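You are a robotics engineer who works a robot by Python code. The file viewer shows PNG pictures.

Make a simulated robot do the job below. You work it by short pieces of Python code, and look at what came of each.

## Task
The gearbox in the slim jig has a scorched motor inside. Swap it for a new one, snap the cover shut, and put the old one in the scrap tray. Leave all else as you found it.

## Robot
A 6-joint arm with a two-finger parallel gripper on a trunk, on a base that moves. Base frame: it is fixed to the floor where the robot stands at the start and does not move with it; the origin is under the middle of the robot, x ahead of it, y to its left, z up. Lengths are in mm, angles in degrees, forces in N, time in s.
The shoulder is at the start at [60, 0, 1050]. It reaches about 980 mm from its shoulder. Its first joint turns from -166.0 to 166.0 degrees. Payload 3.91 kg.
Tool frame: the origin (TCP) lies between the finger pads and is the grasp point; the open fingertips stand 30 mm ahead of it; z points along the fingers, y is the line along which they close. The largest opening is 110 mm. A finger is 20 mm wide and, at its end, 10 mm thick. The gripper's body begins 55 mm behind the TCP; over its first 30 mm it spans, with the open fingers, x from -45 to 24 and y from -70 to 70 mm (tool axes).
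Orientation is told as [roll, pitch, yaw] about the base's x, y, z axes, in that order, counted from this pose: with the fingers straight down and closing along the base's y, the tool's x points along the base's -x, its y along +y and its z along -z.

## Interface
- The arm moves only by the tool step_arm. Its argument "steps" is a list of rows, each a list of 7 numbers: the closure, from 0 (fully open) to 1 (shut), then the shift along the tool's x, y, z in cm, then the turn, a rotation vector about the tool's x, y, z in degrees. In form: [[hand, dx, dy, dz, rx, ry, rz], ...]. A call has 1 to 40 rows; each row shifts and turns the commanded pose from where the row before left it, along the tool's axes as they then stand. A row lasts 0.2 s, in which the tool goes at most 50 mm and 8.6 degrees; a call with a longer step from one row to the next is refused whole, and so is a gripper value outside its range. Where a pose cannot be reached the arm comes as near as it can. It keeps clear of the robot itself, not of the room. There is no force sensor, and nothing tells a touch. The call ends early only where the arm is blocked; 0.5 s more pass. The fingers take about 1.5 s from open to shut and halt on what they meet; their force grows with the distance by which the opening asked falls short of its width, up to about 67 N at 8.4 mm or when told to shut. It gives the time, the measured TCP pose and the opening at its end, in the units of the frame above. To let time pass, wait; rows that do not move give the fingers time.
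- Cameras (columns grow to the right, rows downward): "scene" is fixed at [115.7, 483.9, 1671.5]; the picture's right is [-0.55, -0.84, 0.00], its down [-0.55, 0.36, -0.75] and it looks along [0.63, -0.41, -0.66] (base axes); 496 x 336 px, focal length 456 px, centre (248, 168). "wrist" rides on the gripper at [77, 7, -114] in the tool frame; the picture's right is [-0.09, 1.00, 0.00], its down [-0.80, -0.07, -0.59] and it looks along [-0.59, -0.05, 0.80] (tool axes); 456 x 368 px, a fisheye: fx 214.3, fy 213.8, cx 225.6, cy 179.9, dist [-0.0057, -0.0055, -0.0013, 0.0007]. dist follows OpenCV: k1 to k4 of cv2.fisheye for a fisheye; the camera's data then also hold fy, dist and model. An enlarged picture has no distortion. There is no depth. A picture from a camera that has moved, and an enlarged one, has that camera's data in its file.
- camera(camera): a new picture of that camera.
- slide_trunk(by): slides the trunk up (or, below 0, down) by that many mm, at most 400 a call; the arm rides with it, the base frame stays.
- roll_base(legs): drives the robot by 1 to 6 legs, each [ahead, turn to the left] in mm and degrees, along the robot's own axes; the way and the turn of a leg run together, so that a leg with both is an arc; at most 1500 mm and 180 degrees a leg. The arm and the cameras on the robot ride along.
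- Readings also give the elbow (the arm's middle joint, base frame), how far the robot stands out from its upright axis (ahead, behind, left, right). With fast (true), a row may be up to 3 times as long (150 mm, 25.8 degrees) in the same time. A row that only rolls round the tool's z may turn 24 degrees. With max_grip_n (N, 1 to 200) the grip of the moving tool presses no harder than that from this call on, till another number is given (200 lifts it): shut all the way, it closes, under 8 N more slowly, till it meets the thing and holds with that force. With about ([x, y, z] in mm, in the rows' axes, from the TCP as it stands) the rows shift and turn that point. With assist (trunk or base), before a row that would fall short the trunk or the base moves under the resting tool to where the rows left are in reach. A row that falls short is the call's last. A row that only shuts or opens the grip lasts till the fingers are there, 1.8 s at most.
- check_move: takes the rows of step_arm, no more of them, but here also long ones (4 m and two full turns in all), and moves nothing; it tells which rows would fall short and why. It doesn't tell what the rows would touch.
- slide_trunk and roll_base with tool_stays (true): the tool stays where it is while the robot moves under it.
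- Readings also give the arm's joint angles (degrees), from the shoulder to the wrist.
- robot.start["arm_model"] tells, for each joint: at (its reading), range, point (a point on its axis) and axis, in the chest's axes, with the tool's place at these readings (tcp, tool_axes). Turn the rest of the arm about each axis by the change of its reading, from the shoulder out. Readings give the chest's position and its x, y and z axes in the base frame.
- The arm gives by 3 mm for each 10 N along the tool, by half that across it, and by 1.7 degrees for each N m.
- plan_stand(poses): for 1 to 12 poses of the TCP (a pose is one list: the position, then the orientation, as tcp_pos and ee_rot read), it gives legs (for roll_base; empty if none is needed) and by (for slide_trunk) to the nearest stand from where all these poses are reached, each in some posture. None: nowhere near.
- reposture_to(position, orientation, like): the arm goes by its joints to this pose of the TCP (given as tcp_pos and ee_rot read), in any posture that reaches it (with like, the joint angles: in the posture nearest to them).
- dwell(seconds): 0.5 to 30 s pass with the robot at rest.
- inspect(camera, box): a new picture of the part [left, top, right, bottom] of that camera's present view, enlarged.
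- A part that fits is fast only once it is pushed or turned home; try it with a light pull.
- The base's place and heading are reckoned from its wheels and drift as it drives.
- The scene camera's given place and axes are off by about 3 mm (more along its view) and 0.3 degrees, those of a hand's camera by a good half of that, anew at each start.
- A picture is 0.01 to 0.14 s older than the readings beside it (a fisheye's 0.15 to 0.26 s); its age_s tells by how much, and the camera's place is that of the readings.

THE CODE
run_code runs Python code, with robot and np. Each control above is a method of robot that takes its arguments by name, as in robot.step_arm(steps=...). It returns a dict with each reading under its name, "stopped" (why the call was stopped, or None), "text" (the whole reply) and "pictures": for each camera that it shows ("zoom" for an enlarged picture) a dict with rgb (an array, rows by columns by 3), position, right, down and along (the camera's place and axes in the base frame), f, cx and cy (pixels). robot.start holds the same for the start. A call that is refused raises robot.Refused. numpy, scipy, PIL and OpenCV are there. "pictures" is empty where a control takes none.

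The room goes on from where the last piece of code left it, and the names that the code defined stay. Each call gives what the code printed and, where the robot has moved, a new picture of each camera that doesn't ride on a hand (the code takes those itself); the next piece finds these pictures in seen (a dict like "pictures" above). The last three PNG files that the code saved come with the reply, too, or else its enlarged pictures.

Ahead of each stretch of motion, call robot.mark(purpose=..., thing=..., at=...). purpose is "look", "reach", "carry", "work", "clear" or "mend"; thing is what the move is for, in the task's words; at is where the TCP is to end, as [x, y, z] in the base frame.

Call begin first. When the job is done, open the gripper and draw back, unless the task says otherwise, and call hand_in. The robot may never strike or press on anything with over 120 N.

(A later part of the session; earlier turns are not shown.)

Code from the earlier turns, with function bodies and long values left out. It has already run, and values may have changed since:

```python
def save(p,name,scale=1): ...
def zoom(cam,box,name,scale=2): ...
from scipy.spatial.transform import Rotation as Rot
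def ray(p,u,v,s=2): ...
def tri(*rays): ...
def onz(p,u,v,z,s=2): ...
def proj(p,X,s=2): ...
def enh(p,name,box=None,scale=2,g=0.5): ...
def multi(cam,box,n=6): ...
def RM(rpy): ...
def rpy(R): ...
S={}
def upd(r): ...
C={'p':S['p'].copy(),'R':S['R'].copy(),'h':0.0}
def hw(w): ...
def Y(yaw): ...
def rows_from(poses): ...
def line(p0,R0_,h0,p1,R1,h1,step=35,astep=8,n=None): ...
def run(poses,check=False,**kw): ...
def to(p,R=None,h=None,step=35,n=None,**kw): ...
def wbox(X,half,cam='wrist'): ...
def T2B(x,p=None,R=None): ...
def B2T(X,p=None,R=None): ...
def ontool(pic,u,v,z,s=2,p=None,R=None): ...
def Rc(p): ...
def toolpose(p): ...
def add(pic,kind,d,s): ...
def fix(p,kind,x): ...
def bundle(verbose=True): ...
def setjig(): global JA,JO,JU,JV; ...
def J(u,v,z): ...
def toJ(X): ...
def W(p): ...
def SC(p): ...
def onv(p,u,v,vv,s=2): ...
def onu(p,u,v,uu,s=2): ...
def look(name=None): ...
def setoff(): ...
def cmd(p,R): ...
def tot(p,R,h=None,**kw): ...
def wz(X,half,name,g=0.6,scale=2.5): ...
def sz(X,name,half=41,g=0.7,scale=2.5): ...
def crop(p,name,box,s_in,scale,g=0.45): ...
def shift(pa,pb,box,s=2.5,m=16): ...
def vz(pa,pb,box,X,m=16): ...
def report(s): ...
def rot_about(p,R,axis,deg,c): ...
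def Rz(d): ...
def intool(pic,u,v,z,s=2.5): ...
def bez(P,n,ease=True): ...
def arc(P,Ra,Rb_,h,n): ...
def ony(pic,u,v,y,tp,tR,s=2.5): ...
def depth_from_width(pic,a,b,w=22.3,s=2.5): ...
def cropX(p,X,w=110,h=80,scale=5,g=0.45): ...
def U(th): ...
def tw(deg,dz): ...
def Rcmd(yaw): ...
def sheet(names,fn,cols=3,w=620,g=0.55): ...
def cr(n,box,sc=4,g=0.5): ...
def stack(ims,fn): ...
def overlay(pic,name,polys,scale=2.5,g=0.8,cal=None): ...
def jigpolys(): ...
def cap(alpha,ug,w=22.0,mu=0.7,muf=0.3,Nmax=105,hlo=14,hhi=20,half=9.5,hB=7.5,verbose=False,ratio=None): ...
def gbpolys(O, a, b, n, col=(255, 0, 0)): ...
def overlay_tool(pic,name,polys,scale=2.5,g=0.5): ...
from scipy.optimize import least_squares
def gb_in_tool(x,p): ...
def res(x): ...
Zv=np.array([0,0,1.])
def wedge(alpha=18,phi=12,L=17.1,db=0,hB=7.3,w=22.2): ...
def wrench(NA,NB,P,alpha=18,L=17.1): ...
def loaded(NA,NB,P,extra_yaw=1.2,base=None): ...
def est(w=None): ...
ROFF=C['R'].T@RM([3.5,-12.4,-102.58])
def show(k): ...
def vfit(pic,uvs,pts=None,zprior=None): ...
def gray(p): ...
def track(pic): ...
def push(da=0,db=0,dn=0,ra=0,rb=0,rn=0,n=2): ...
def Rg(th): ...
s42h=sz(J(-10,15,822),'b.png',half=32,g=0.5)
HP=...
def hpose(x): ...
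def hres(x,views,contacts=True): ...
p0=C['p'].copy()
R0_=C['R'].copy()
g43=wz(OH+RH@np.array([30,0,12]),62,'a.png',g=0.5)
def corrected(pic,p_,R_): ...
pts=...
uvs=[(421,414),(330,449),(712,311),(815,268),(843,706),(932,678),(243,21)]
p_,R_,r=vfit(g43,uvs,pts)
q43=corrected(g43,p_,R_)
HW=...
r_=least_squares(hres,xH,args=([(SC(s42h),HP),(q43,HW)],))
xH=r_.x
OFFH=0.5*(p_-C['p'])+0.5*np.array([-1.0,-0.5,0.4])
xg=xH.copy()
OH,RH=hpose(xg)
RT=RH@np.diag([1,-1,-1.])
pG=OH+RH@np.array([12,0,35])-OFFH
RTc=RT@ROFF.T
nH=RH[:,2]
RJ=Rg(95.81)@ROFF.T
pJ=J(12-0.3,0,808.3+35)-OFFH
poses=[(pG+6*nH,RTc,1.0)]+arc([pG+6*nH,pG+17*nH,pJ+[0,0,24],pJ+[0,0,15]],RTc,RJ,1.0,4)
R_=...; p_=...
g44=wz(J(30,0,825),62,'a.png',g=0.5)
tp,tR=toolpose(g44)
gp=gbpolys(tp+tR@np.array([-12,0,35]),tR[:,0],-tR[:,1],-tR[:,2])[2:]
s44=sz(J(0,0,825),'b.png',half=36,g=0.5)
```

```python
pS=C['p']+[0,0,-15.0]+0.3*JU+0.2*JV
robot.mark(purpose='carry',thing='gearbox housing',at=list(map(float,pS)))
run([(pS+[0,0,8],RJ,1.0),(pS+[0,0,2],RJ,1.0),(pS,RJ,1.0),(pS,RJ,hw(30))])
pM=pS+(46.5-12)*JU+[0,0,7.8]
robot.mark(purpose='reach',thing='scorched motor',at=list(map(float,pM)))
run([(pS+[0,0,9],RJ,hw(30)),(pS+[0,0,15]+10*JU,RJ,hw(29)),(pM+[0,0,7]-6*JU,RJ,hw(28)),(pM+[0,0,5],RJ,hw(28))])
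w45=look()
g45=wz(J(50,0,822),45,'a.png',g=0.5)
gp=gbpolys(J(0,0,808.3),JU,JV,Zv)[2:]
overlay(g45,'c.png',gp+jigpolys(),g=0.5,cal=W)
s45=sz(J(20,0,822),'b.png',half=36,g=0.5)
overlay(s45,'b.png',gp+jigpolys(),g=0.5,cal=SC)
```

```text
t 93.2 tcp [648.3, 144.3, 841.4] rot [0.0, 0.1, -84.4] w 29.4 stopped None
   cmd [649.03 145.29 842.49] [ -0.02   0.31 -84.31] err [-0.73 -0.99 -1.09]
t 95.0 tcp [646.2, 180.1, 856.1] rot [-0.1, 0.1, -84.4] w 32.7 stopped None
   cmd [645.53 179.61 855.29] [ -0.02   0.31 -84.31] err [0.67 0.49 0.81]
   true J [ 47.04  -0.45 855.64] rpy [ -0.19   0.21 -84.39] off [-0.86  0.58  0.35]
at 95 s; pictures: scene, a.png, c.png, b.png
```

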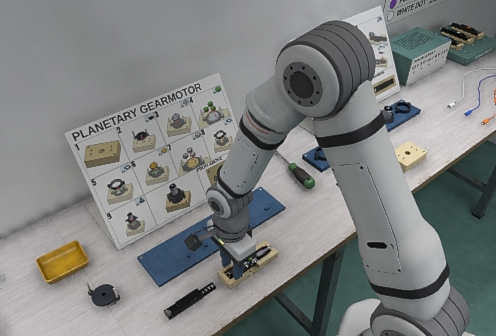

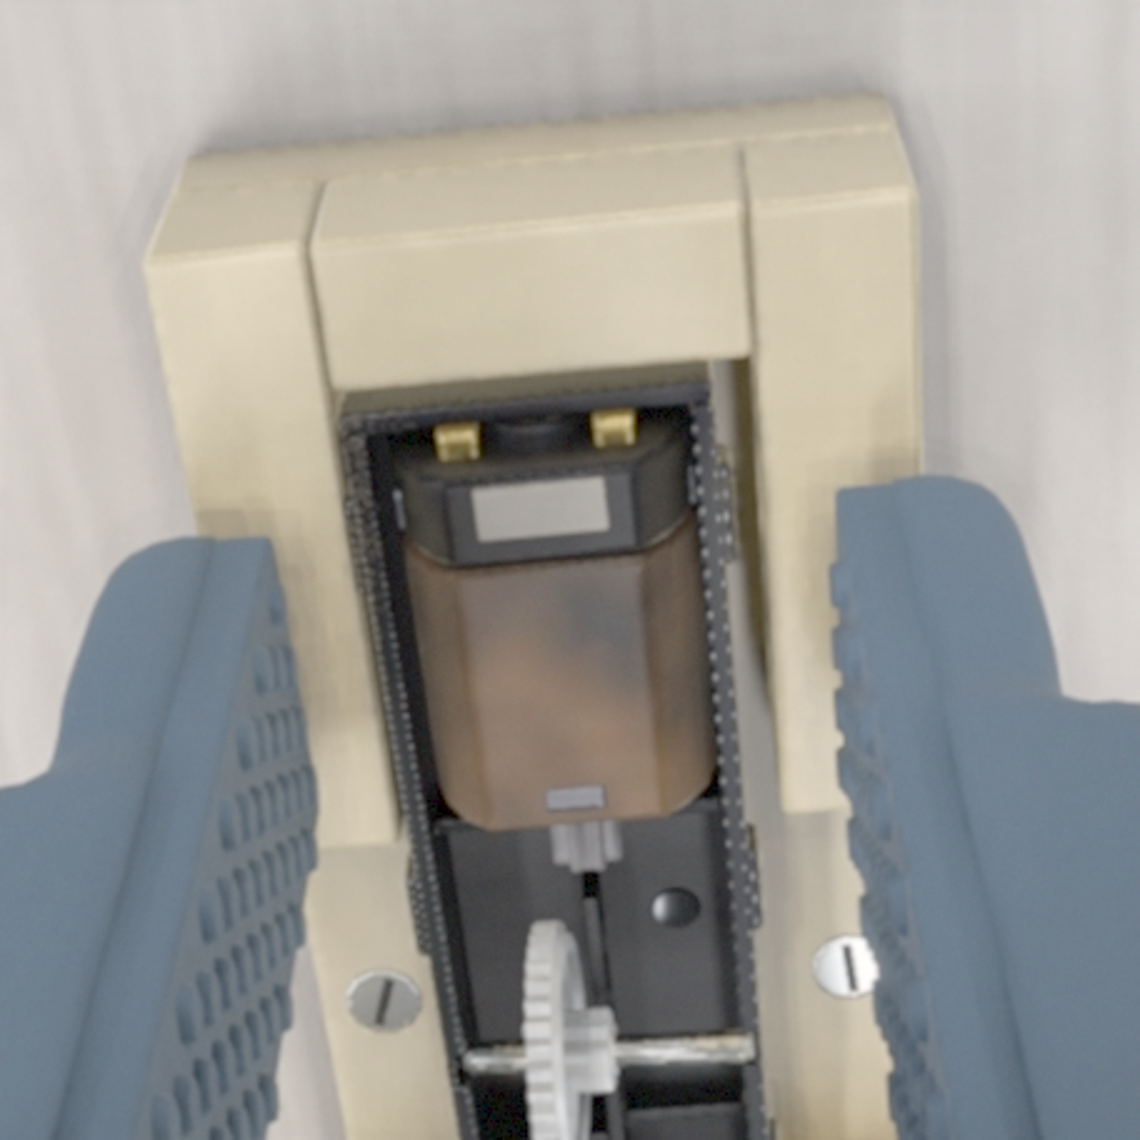

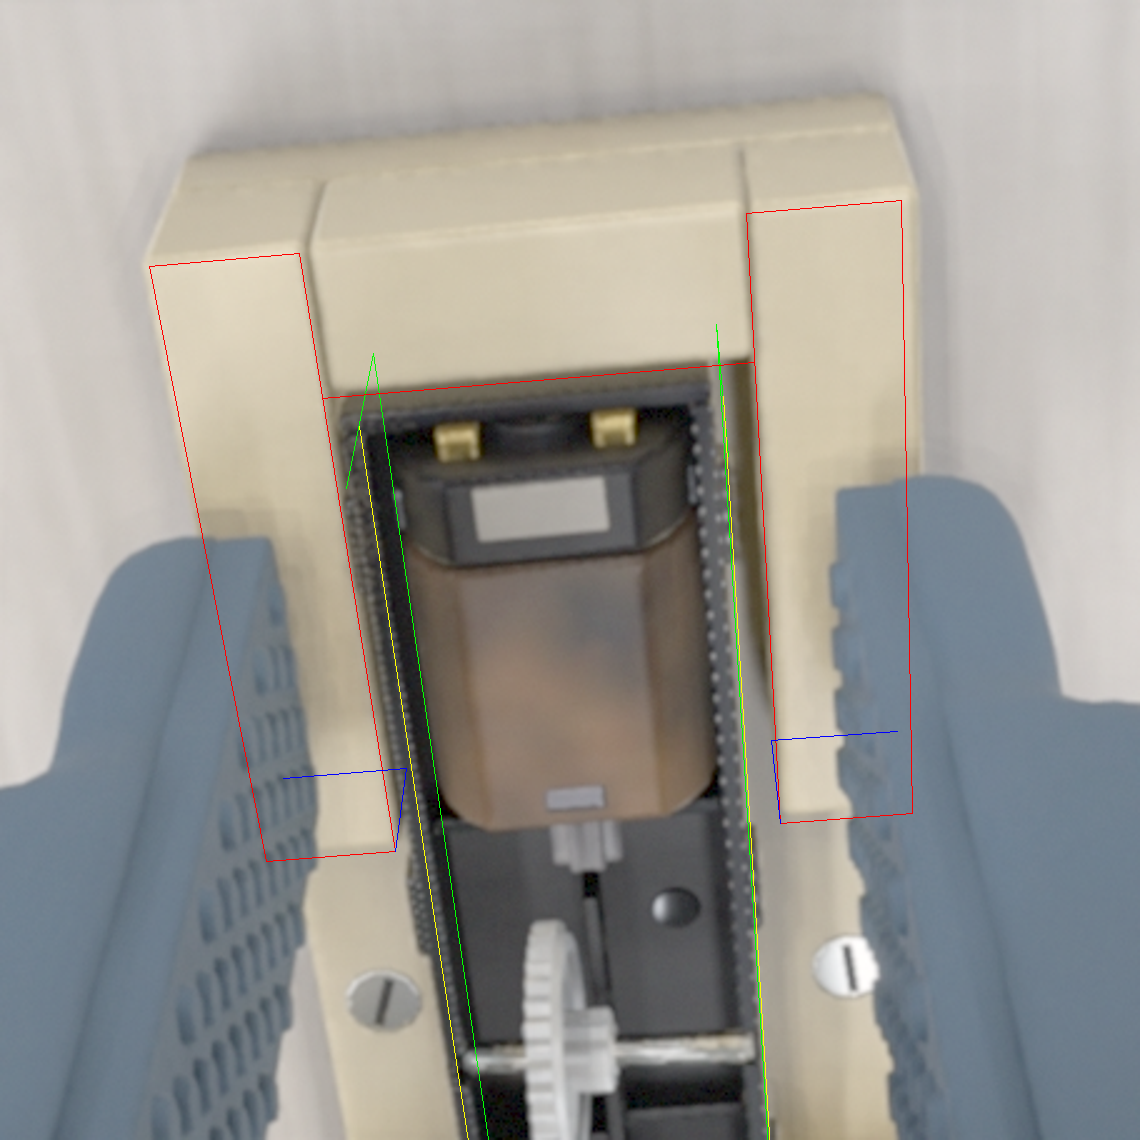

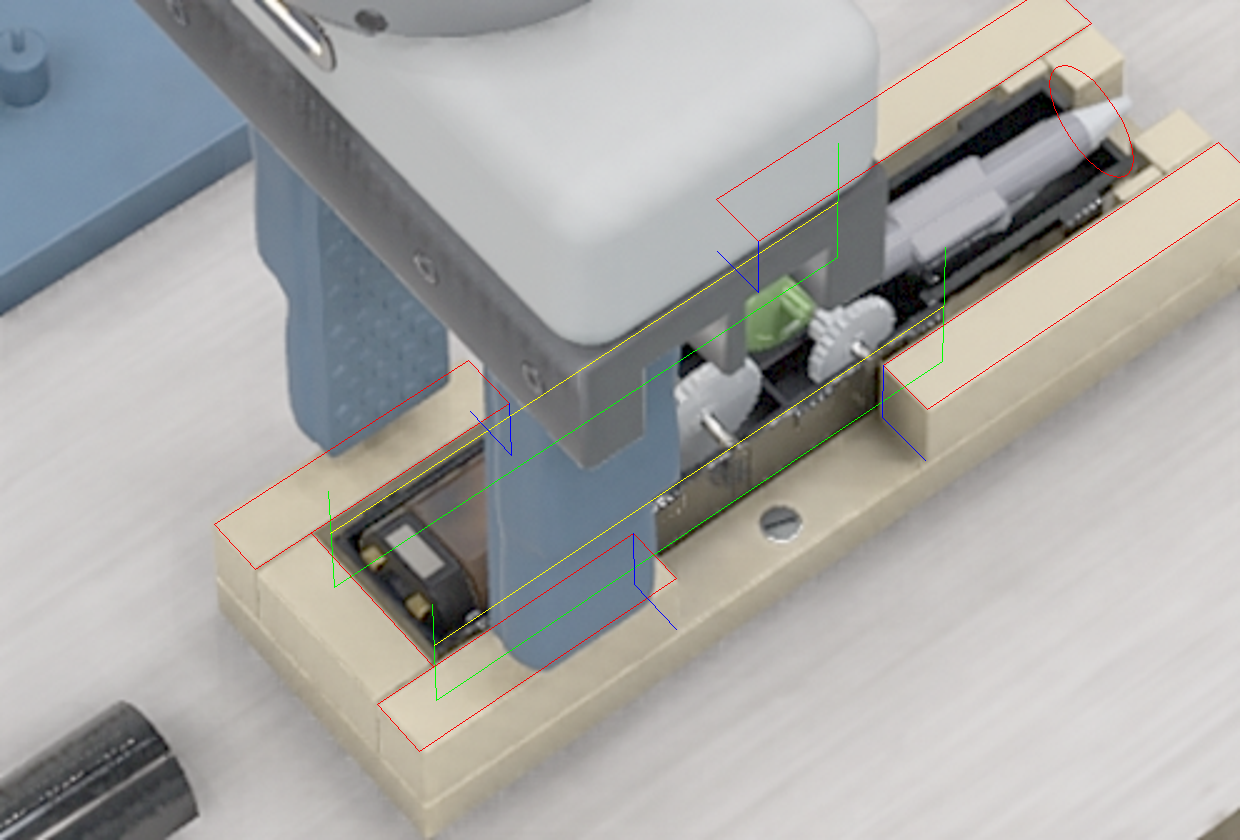

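```python
pts=[J(71.7,13.2,819.6),J(71.7,-13.2,819.6),J(62.7,13.2,819.6),J(62.7,-13.2,819.6),J(71.7,22.2,819.6),J(71.7,-22.2,819.6),J(30,13.2,819.6),J(30,-13.2,819.6)]
uvs=[(306,245),(745,207),(329,392),(754,357),(144,262),(917,190),(401,843),(781,813)]
p45,R45,r=vfit(g45,uvs,pts); print('true-cmd',p45-C['p'],toJ(p45),r.x.round(2),(r.fun[:16]*2.5).round(0))
q45=corrected(g45,p45,R45)
for a,b in [((470,486),(428,577)),((604,477),(388,535)),((610,529),(405,523)),((478,541),(445,565)),((341,417),(436,650)),((709,386),(335,538))]:
    X,e=tri(ray(q45,*a,2.5),ray(SC(s45),*b,2.5)); print(toJ(X).round(2),e)
for nm,uv in dict(rearL=(441,480),rearR=(634,466),capL=(453,567),capR=(641,552),frontL=(490,831),frontR=(661,818)).items():
    print(nm,[toJ(onz(q45,*uv,z,2.5)).round(1) for z in (826.5,827.5)])
for nm,uv in dict(oL=(341,417),oR=(709,386),iL=(366,436),iR=(688,406),ribL=(436,820),ribR=(718,800),farL=(467,1130),farR=(770,1130)).items():
    print(nm,toJ(onz(q45,*uv,820.3,2.5)).round(1))
```

```text
true-cmd [-1.08  0.14  0.37] [ 46.62  -0.18 855.67] [-0.23 -0.44  0.02 -0.09 -0.02 -0.03] [ -4.   1.   6.  -1.  -3.  -1.   5.  -3.   8.  -3. -12.   2.  -2.   3.
   3.   4.]
[ 57.39   4.71 824.38] [0.46, 0.46]
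[ 57.6   -3.43 824.92] [0.35, 0.35]
[ 54.56  -3.5  825.1 ] [0.1, 0.1]
[ 54.25   4.63 824.58] [0.09, 0.09]
[ 61.59  12.29 821.19] [0.03, 0.03]
[ 61.2  -10.09 820.49] [0.11, 0.11]
rearL [array([ 59.3,   6.2, 826.5]), array([ 59.8,   6.1, 827.5])]
rearR [array([ 59.2,  -5.3, 826.5]), array([ 59.6,  -5.3, 827.5])]
capL [array([ 53.7,   6.2, 826.5]), array([ 54.2,   6.1, 827.5])]
capR [array([ 53.7,  -5.3, 826.5]), array([ 54.1,  -5.3, 827.5])]
frontL [array([ 34.8,   6.1, 826.5]), array([ 35.4,   6. , 827.5])]
frontR [array([ 34.8,  -5.1, 826.5]), array([ 35.4,  -5.1, 827.5])]
oL [ 61.3  12.4 820.3]
oR [ 61.2 -10.1 820.3]
iL [ 59.9  11.1 820.3]
iR [ 60.1  -8.7 820.3]
ribL [ 32.2  10.3 820.3]
ribR [ 32.1  -8.8 820.3]
farL [  5.4  11.4 820.3]
farR [  3.5 -10.9 820.3]
at 95 s; pictures: none, as the robot has not moved
```

```python
pM=C['p']+(-0.4)*JU+0.75*JV+[0,0,-5.1]
RMo=Rz(0.3)@RJ
robot.mark(purpose='reach',thing='scorched motor',at=list(map(float,pM)))
run([(pM+[0,0,2.5],RMo,hw(21.8)),(pM,RMo,hw(21.8)),(pM,RMo,1.0)],max_grip_n=45)
w46=look()
g46=wz(J(50,0,822),45,'a.png',g=0.5)
robot.mark(purpose='work',thing='scorched motor',at=list(map(float,pM+[0,0,5])))
if S['w']<20:
    run([(pM+[0,0,2],RMo,1.0),(pM+[0,0,5],RMo,1.0)])
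w47=look()
g47=wz(J(50,0,826),45,'c.png',g=0.5)
s47=sz(J(20,0,822),'b.png',half=36,g=0.5)
```

```text
t 96.6 tcp [643.9, 177.6, 855.3] rot [0.0, 0.0, -83.8] w 0.0 stopped None
   cmd [644.83 179.13 850.19] [ -0.02   0.31 -84.01] err [-0.93 -1.53  5.11]
   true J [ 46.28   0.05 855.86] rpy [  0.06   0.03 -83.92] off [-0.57  0.25  5.67]
t 97.1 tcp [643.9, 177.5, 855.3] rot [-0.1, 0.0, -83.8] w 0.0 stopped None
   cmd [644.83 179.13 855.19] [ -0.02   0.31 -84.01] err [-0.93 -1.63  0.11]
   true J [ 46.18   0.01 855.96] rpy [ -0.02   0.03 -83.91] off [-0.53  0.15  0.76]
at 97 s; pictures: scene, a.png, c.png, b.png
```

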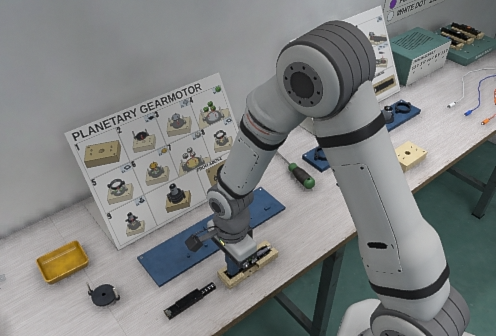

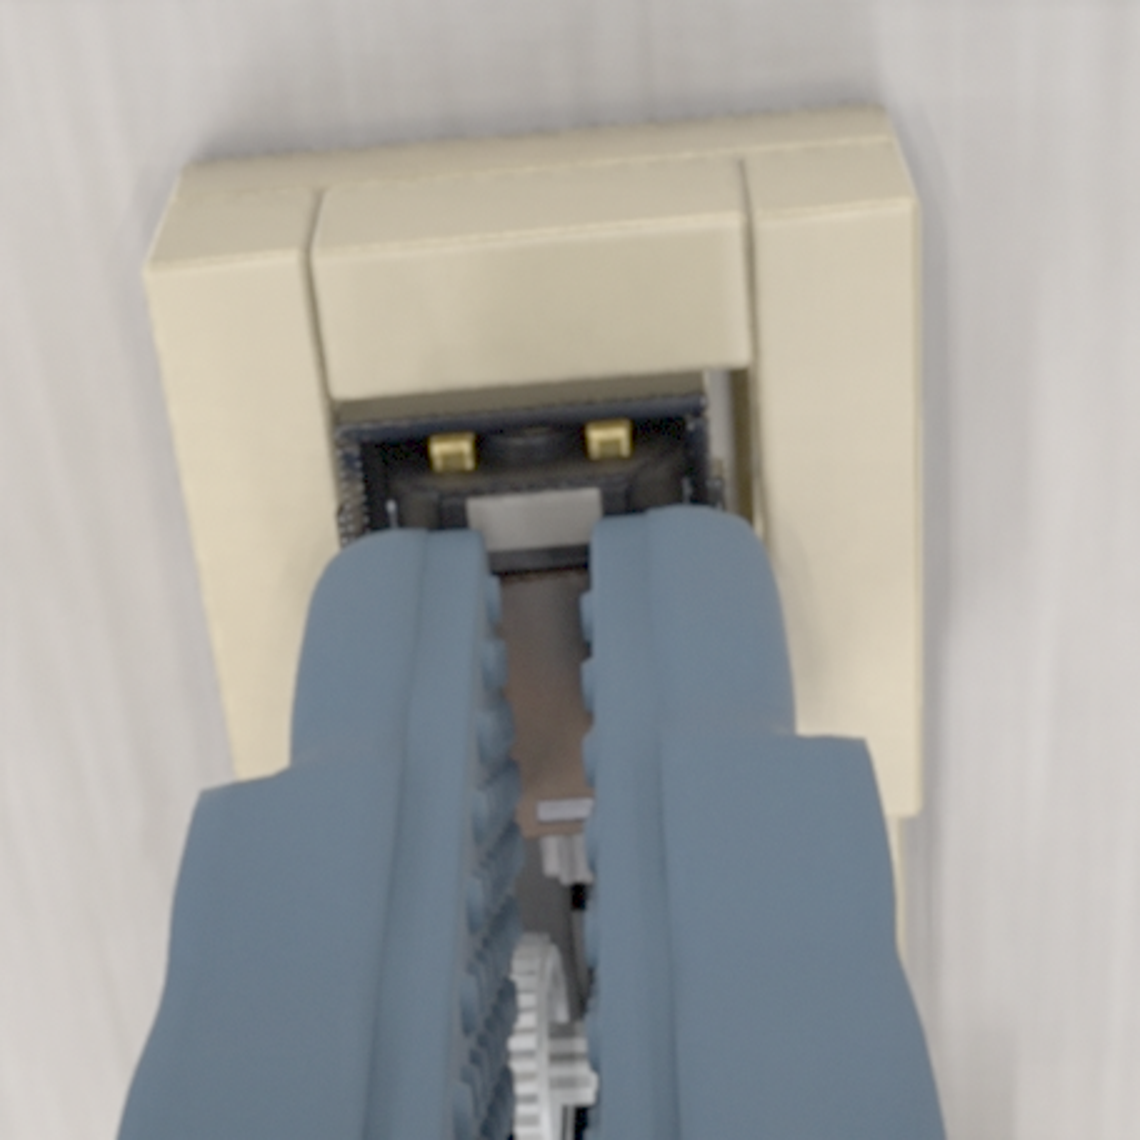

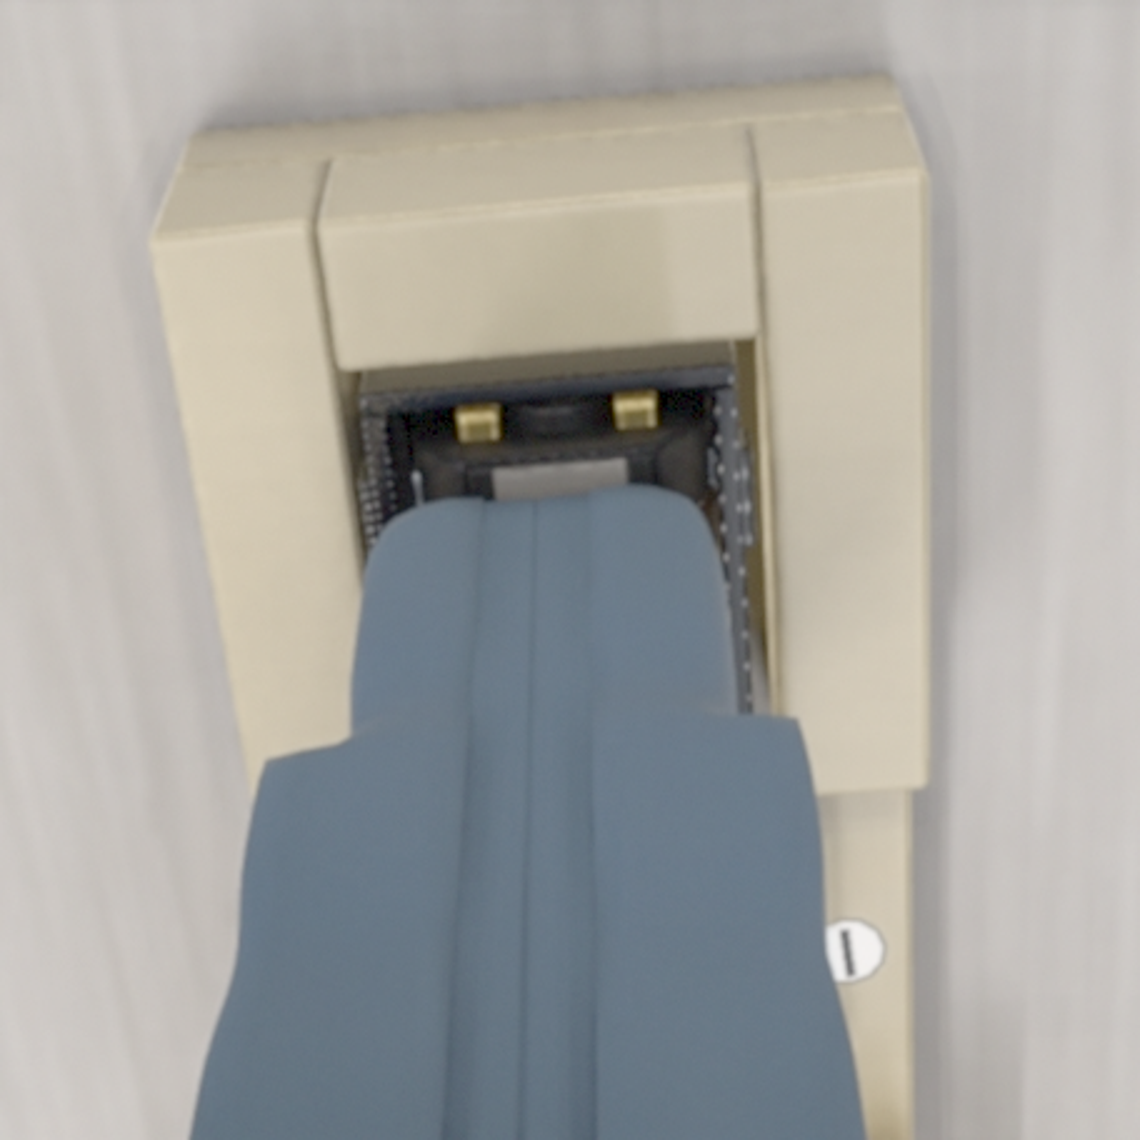

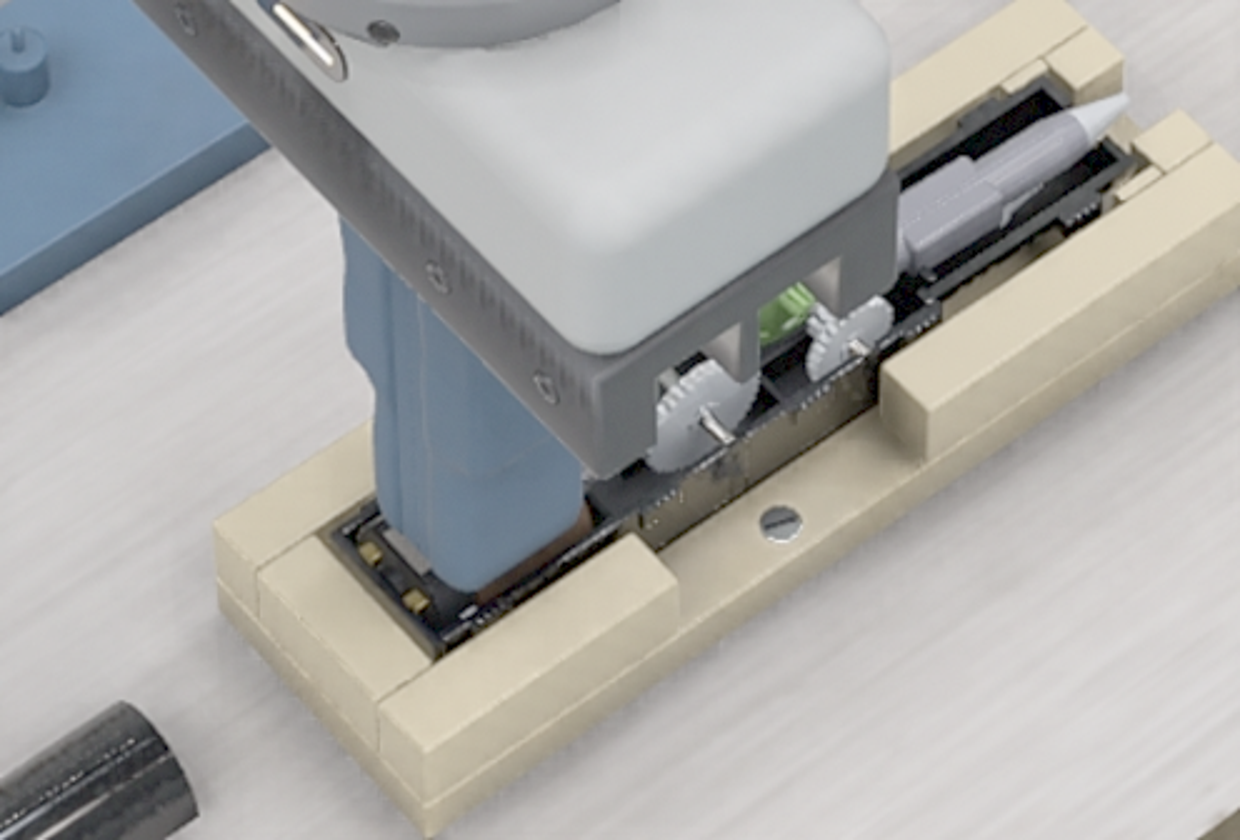

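```python
RE2=Rz(90-0.3)@RMo
pE=C['p'].copy()
robot.mark(purpose='mend',thing='scorched motor',at=list(map(float,pE+[0,0,-4.3])))
ph=pE+[0,0,5]
# turn about the tool's own z
def rollz(R,deg): return R@Rot.from_euler('z',deg,degrees=True).as_matrix()
poses=[(ph,RMo,hw(31))]+[(ph,rollz(RMo,-89.7*k/4),hw(31)) for k in range(1,5)]
run(poses)
w48=look()
g48=wz(J(46,0,824),45,'a.png',g=0.5)
overlay(g48,'c.png',gp+jigpolys(),g=0.5,cal=W)
s48=sz(J(35,0,824),'b.png',half=26,g=0.5)
```

```text
t 98.6 tcp [643.1, 179.0, 859.7] rot [0.0, 0.0, 5.9] w 30.9 stopped None
   cmd [644.83 179.13 860.19] [0.31 0.02 5.69] err [-1.73 -0.13 -0.49]
   true J [ 45.83   0.35 859.84] rpy [-0.03  0.05  5.74] off [-0.82 -0.23 -0.35]
at 99 s; pictures: scene, a.png, c.png, b.png
```

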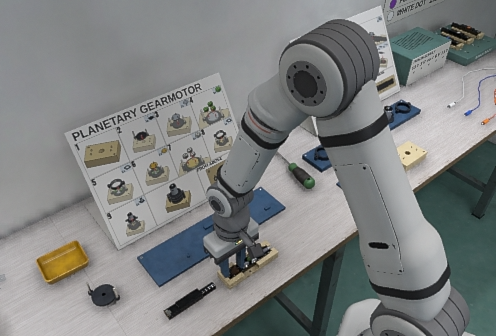

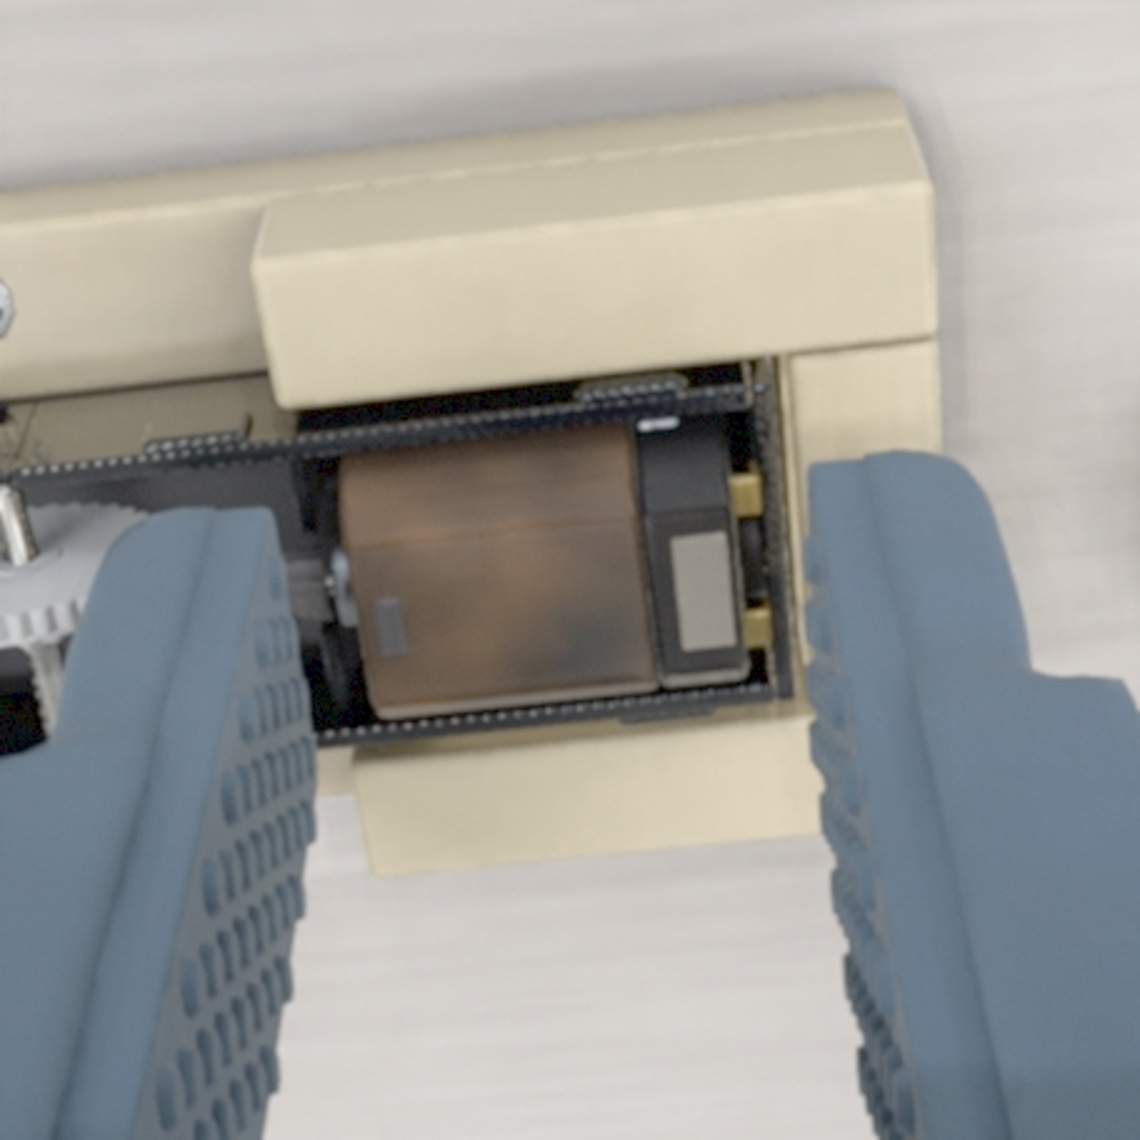

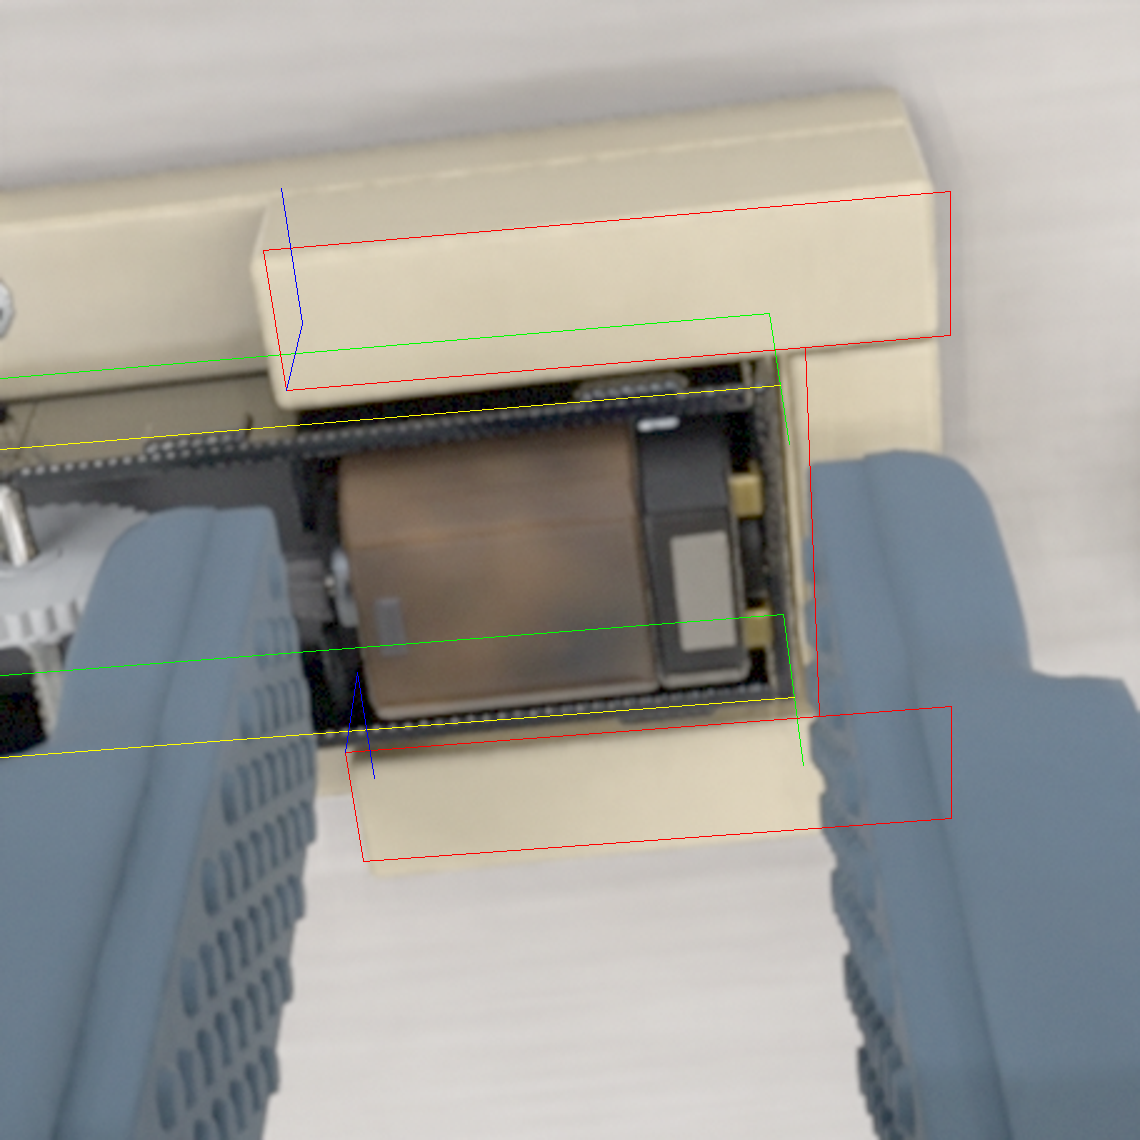

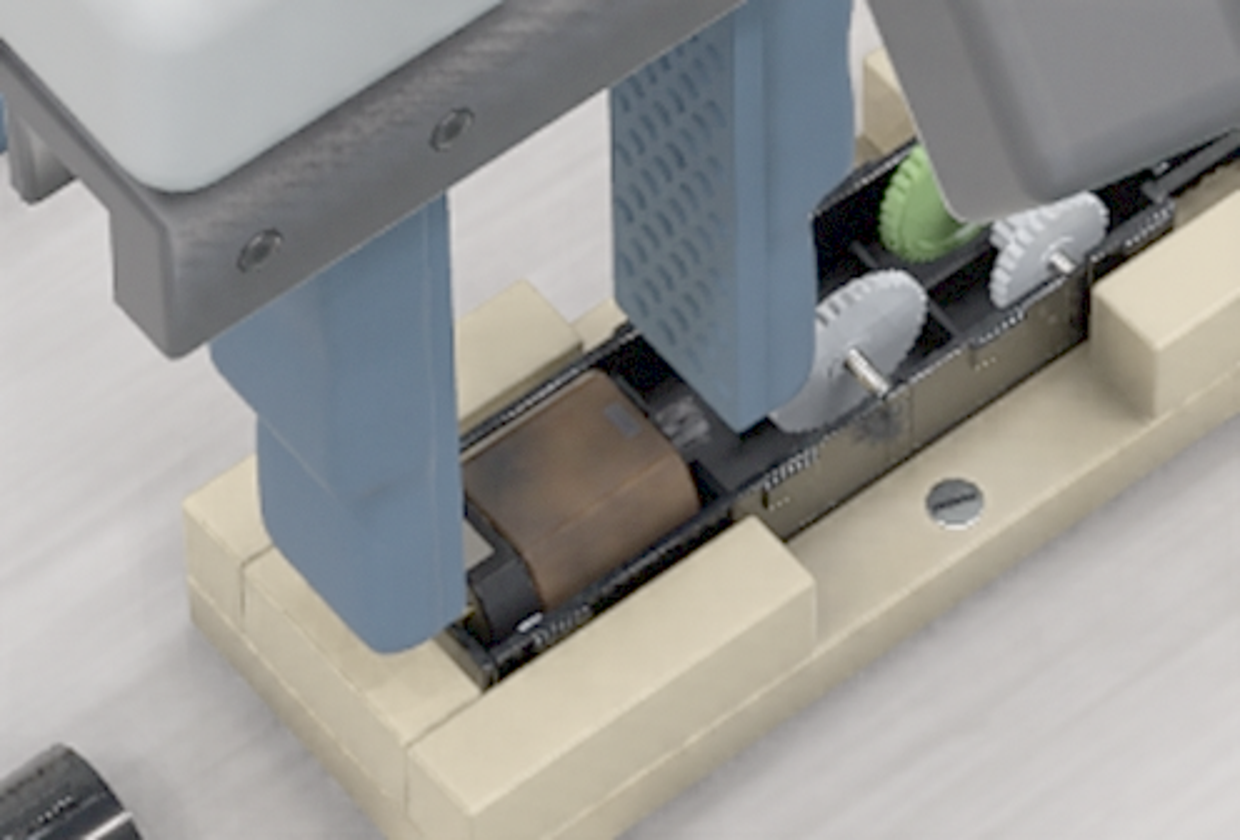

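```python
def motor_in_tool(pic,uvs,zt):
    P=np.array([intool(pic,u,v,zt) for u,v in uvs])   # front-near, front-far, rear-near, rear-far
    c=P.mean(0); ax=(P[2]+P[3]-P[0]-P[1])/2
    print('   centre',c.round(2),'length',np.linalg.norm(ax).round(2),'yaw off y',np.degrees(np.arctan2(-ax[0],ax[1])).round(2),'flat',np.linalg.norm(P[0]-P[1]).round(2),np.linalg.norm(P[2]-P[3]).round(2))
    return c
c=motor_in_tool(g48,[(350,546),(372,703),(733,508),(747,668)],34.7)
pts=[J(30,22.2,819.6),J(30,13.2,819.6),J(71.7,22.2,819.6),J(71.7,13.2,819.6),J(62.7,13.2,819.6),J(30,-22.2,819.6),J(30,-13.2,819.6)]
uvs=[(251,263),(280,411),(933,186),(938,339),(790,354),(372,877),(353,761)]
p48,R48,r=vfit(g48,uvs,pts); print('true-cmd',p48-C['p'],toJ(p48),r.x.round(2),(r.fun[:14]*2.5).round(0))
RE2=C['R'].copy()
pE=C['p']+RE2@np.array([c[0],c[1],0]); pE[2]=851.0
print(pE,toJ(pE))
robot.mark(purpose='reach',thing='scorched motor',at=list(map(float,pE)))
run([(pE+[0,0,3],RE2,hw(31)),(pE,RE2,hw(31))])
w49=look()
g49=wz(J(46,0,824),40,'a.png',g=0.5)
s49=sz(J(40,0,822),'b.png',half=18,g=0.5)
```

```text
centre [-0.92 -0.38 34.7 ] length 24.45 yaw off y -1.18 flat 11.33 11.37
true-cmd [-1.6   0.07  0.16] [ 46.21   1.09 860.36] [-0.78  0.3   0.52  0.13  0.1  -0.67] [ 4.  2. -0. -8.  4. 11.  2.  1.  6. -0. -9. -7. -9.  0.]
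[645.78 178.85 851.  ] [ 45.6   -1.42 851.  ]
t 99.2 tcp [645.1, 178.9, 850.5] rot [0.0, 0.1, 5.7] w 30.9 stopped None
   cmd [645.78 178.85 851.  ] [0.31 0.02 5.69] err [-0.68  0.05 -0.5 ]
   true J [ 45.57   0.21 850.41] rpy [0.07 0.06 5.56] off [-1.62 -0.19 -0.59]
at 99 s; pictures: scene, a.png, b.png
```

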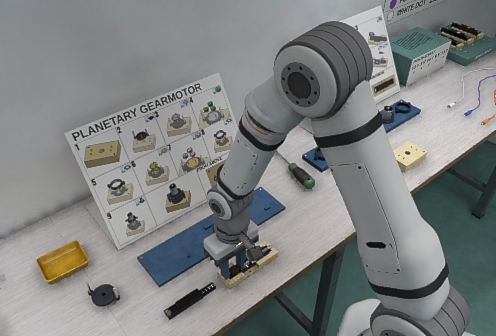

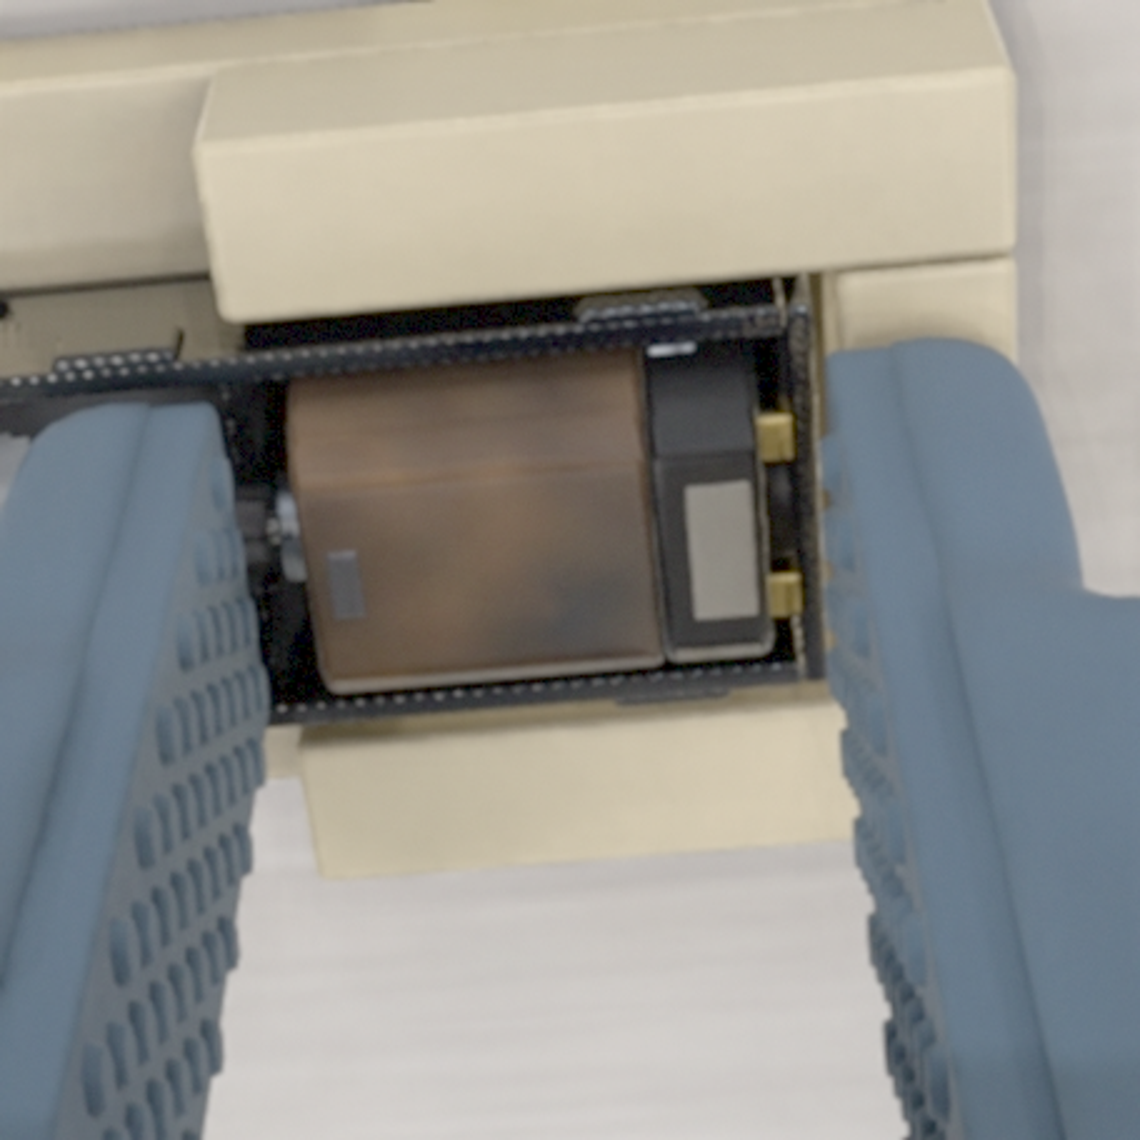

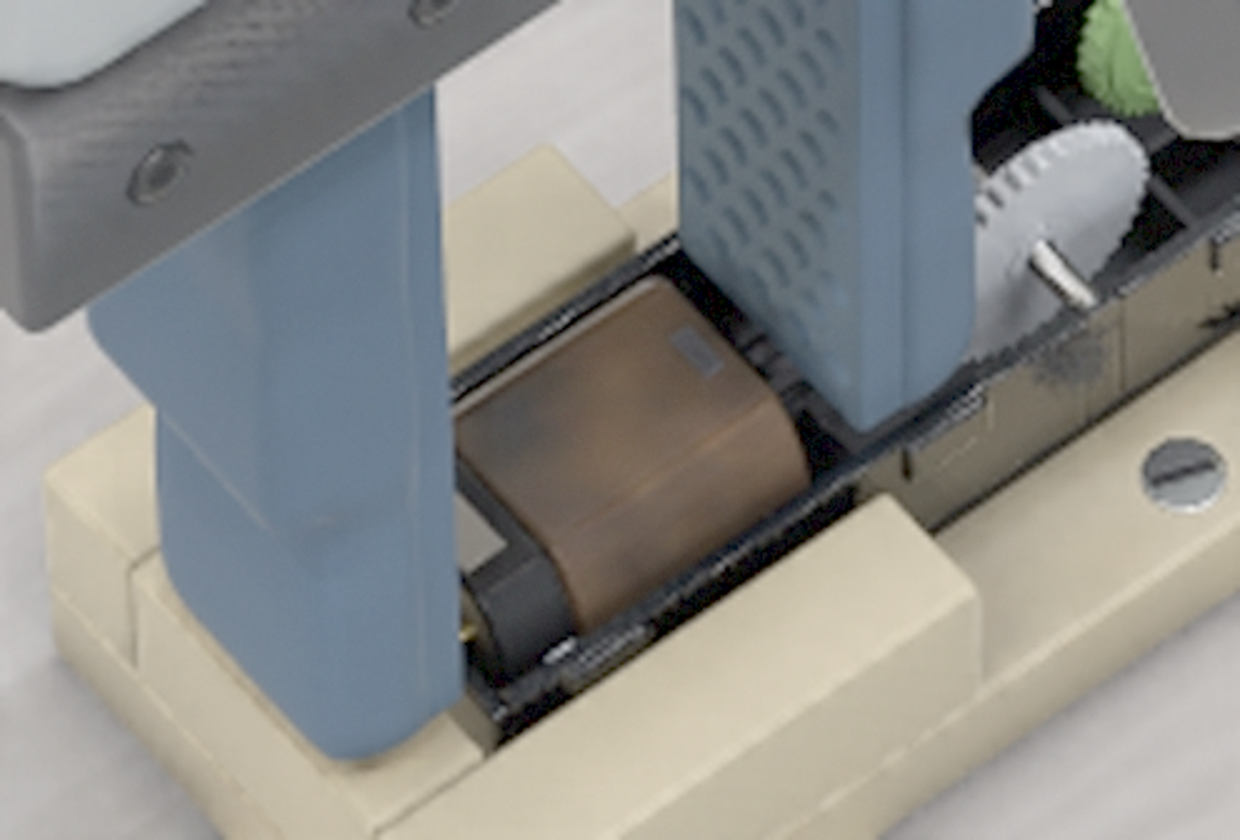

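```python
run([(pE,RE2,1.0)],max_grip_n=45)
g50=wz(J(46,0,824),40,'a.png',g=0.5)
if 22<S['w']<26.3:
    robot.mark(purpose='work',thing='scorched motor',at=list(map(float,pE+[0,0,5])))
    run([(pE+[0,0,2],RE2,1.0),(pE+[0,0,5],RE2,1.0)])
w51=look()
g51=wz(J(46,0,828),40,'c.png',g=0.5)
s51=sz(J(30,0,824),'b.png',half=26,g=0.5)
```

```text
t 100.3 tcp [645.4, 178.8, 851.0] rot [0.1, 0.1, 5.7] w 24.0 stopped None
   cmd [645.78 178.85 851.  ] [0.31 0.02 5.69] err [-0.38 -0.05  0.  ]
t 101.0 tcp [645.2, 178.5, 855.6] rot [0.0, 0.1, 5.7] w 24.0 stopped None
   cmd [645.78 178.85 856.  ] [0.31 0.02 5.69] err [-0.58 -0.35 -0.4 ]
   true J [ 45.58  -0.74 855.71] rpy [ 0.1  -0.02  5.51] off [-0.67 -0.09 -0.29]
at 101 s; pictures: scene, a.png, c.png, b.png
```

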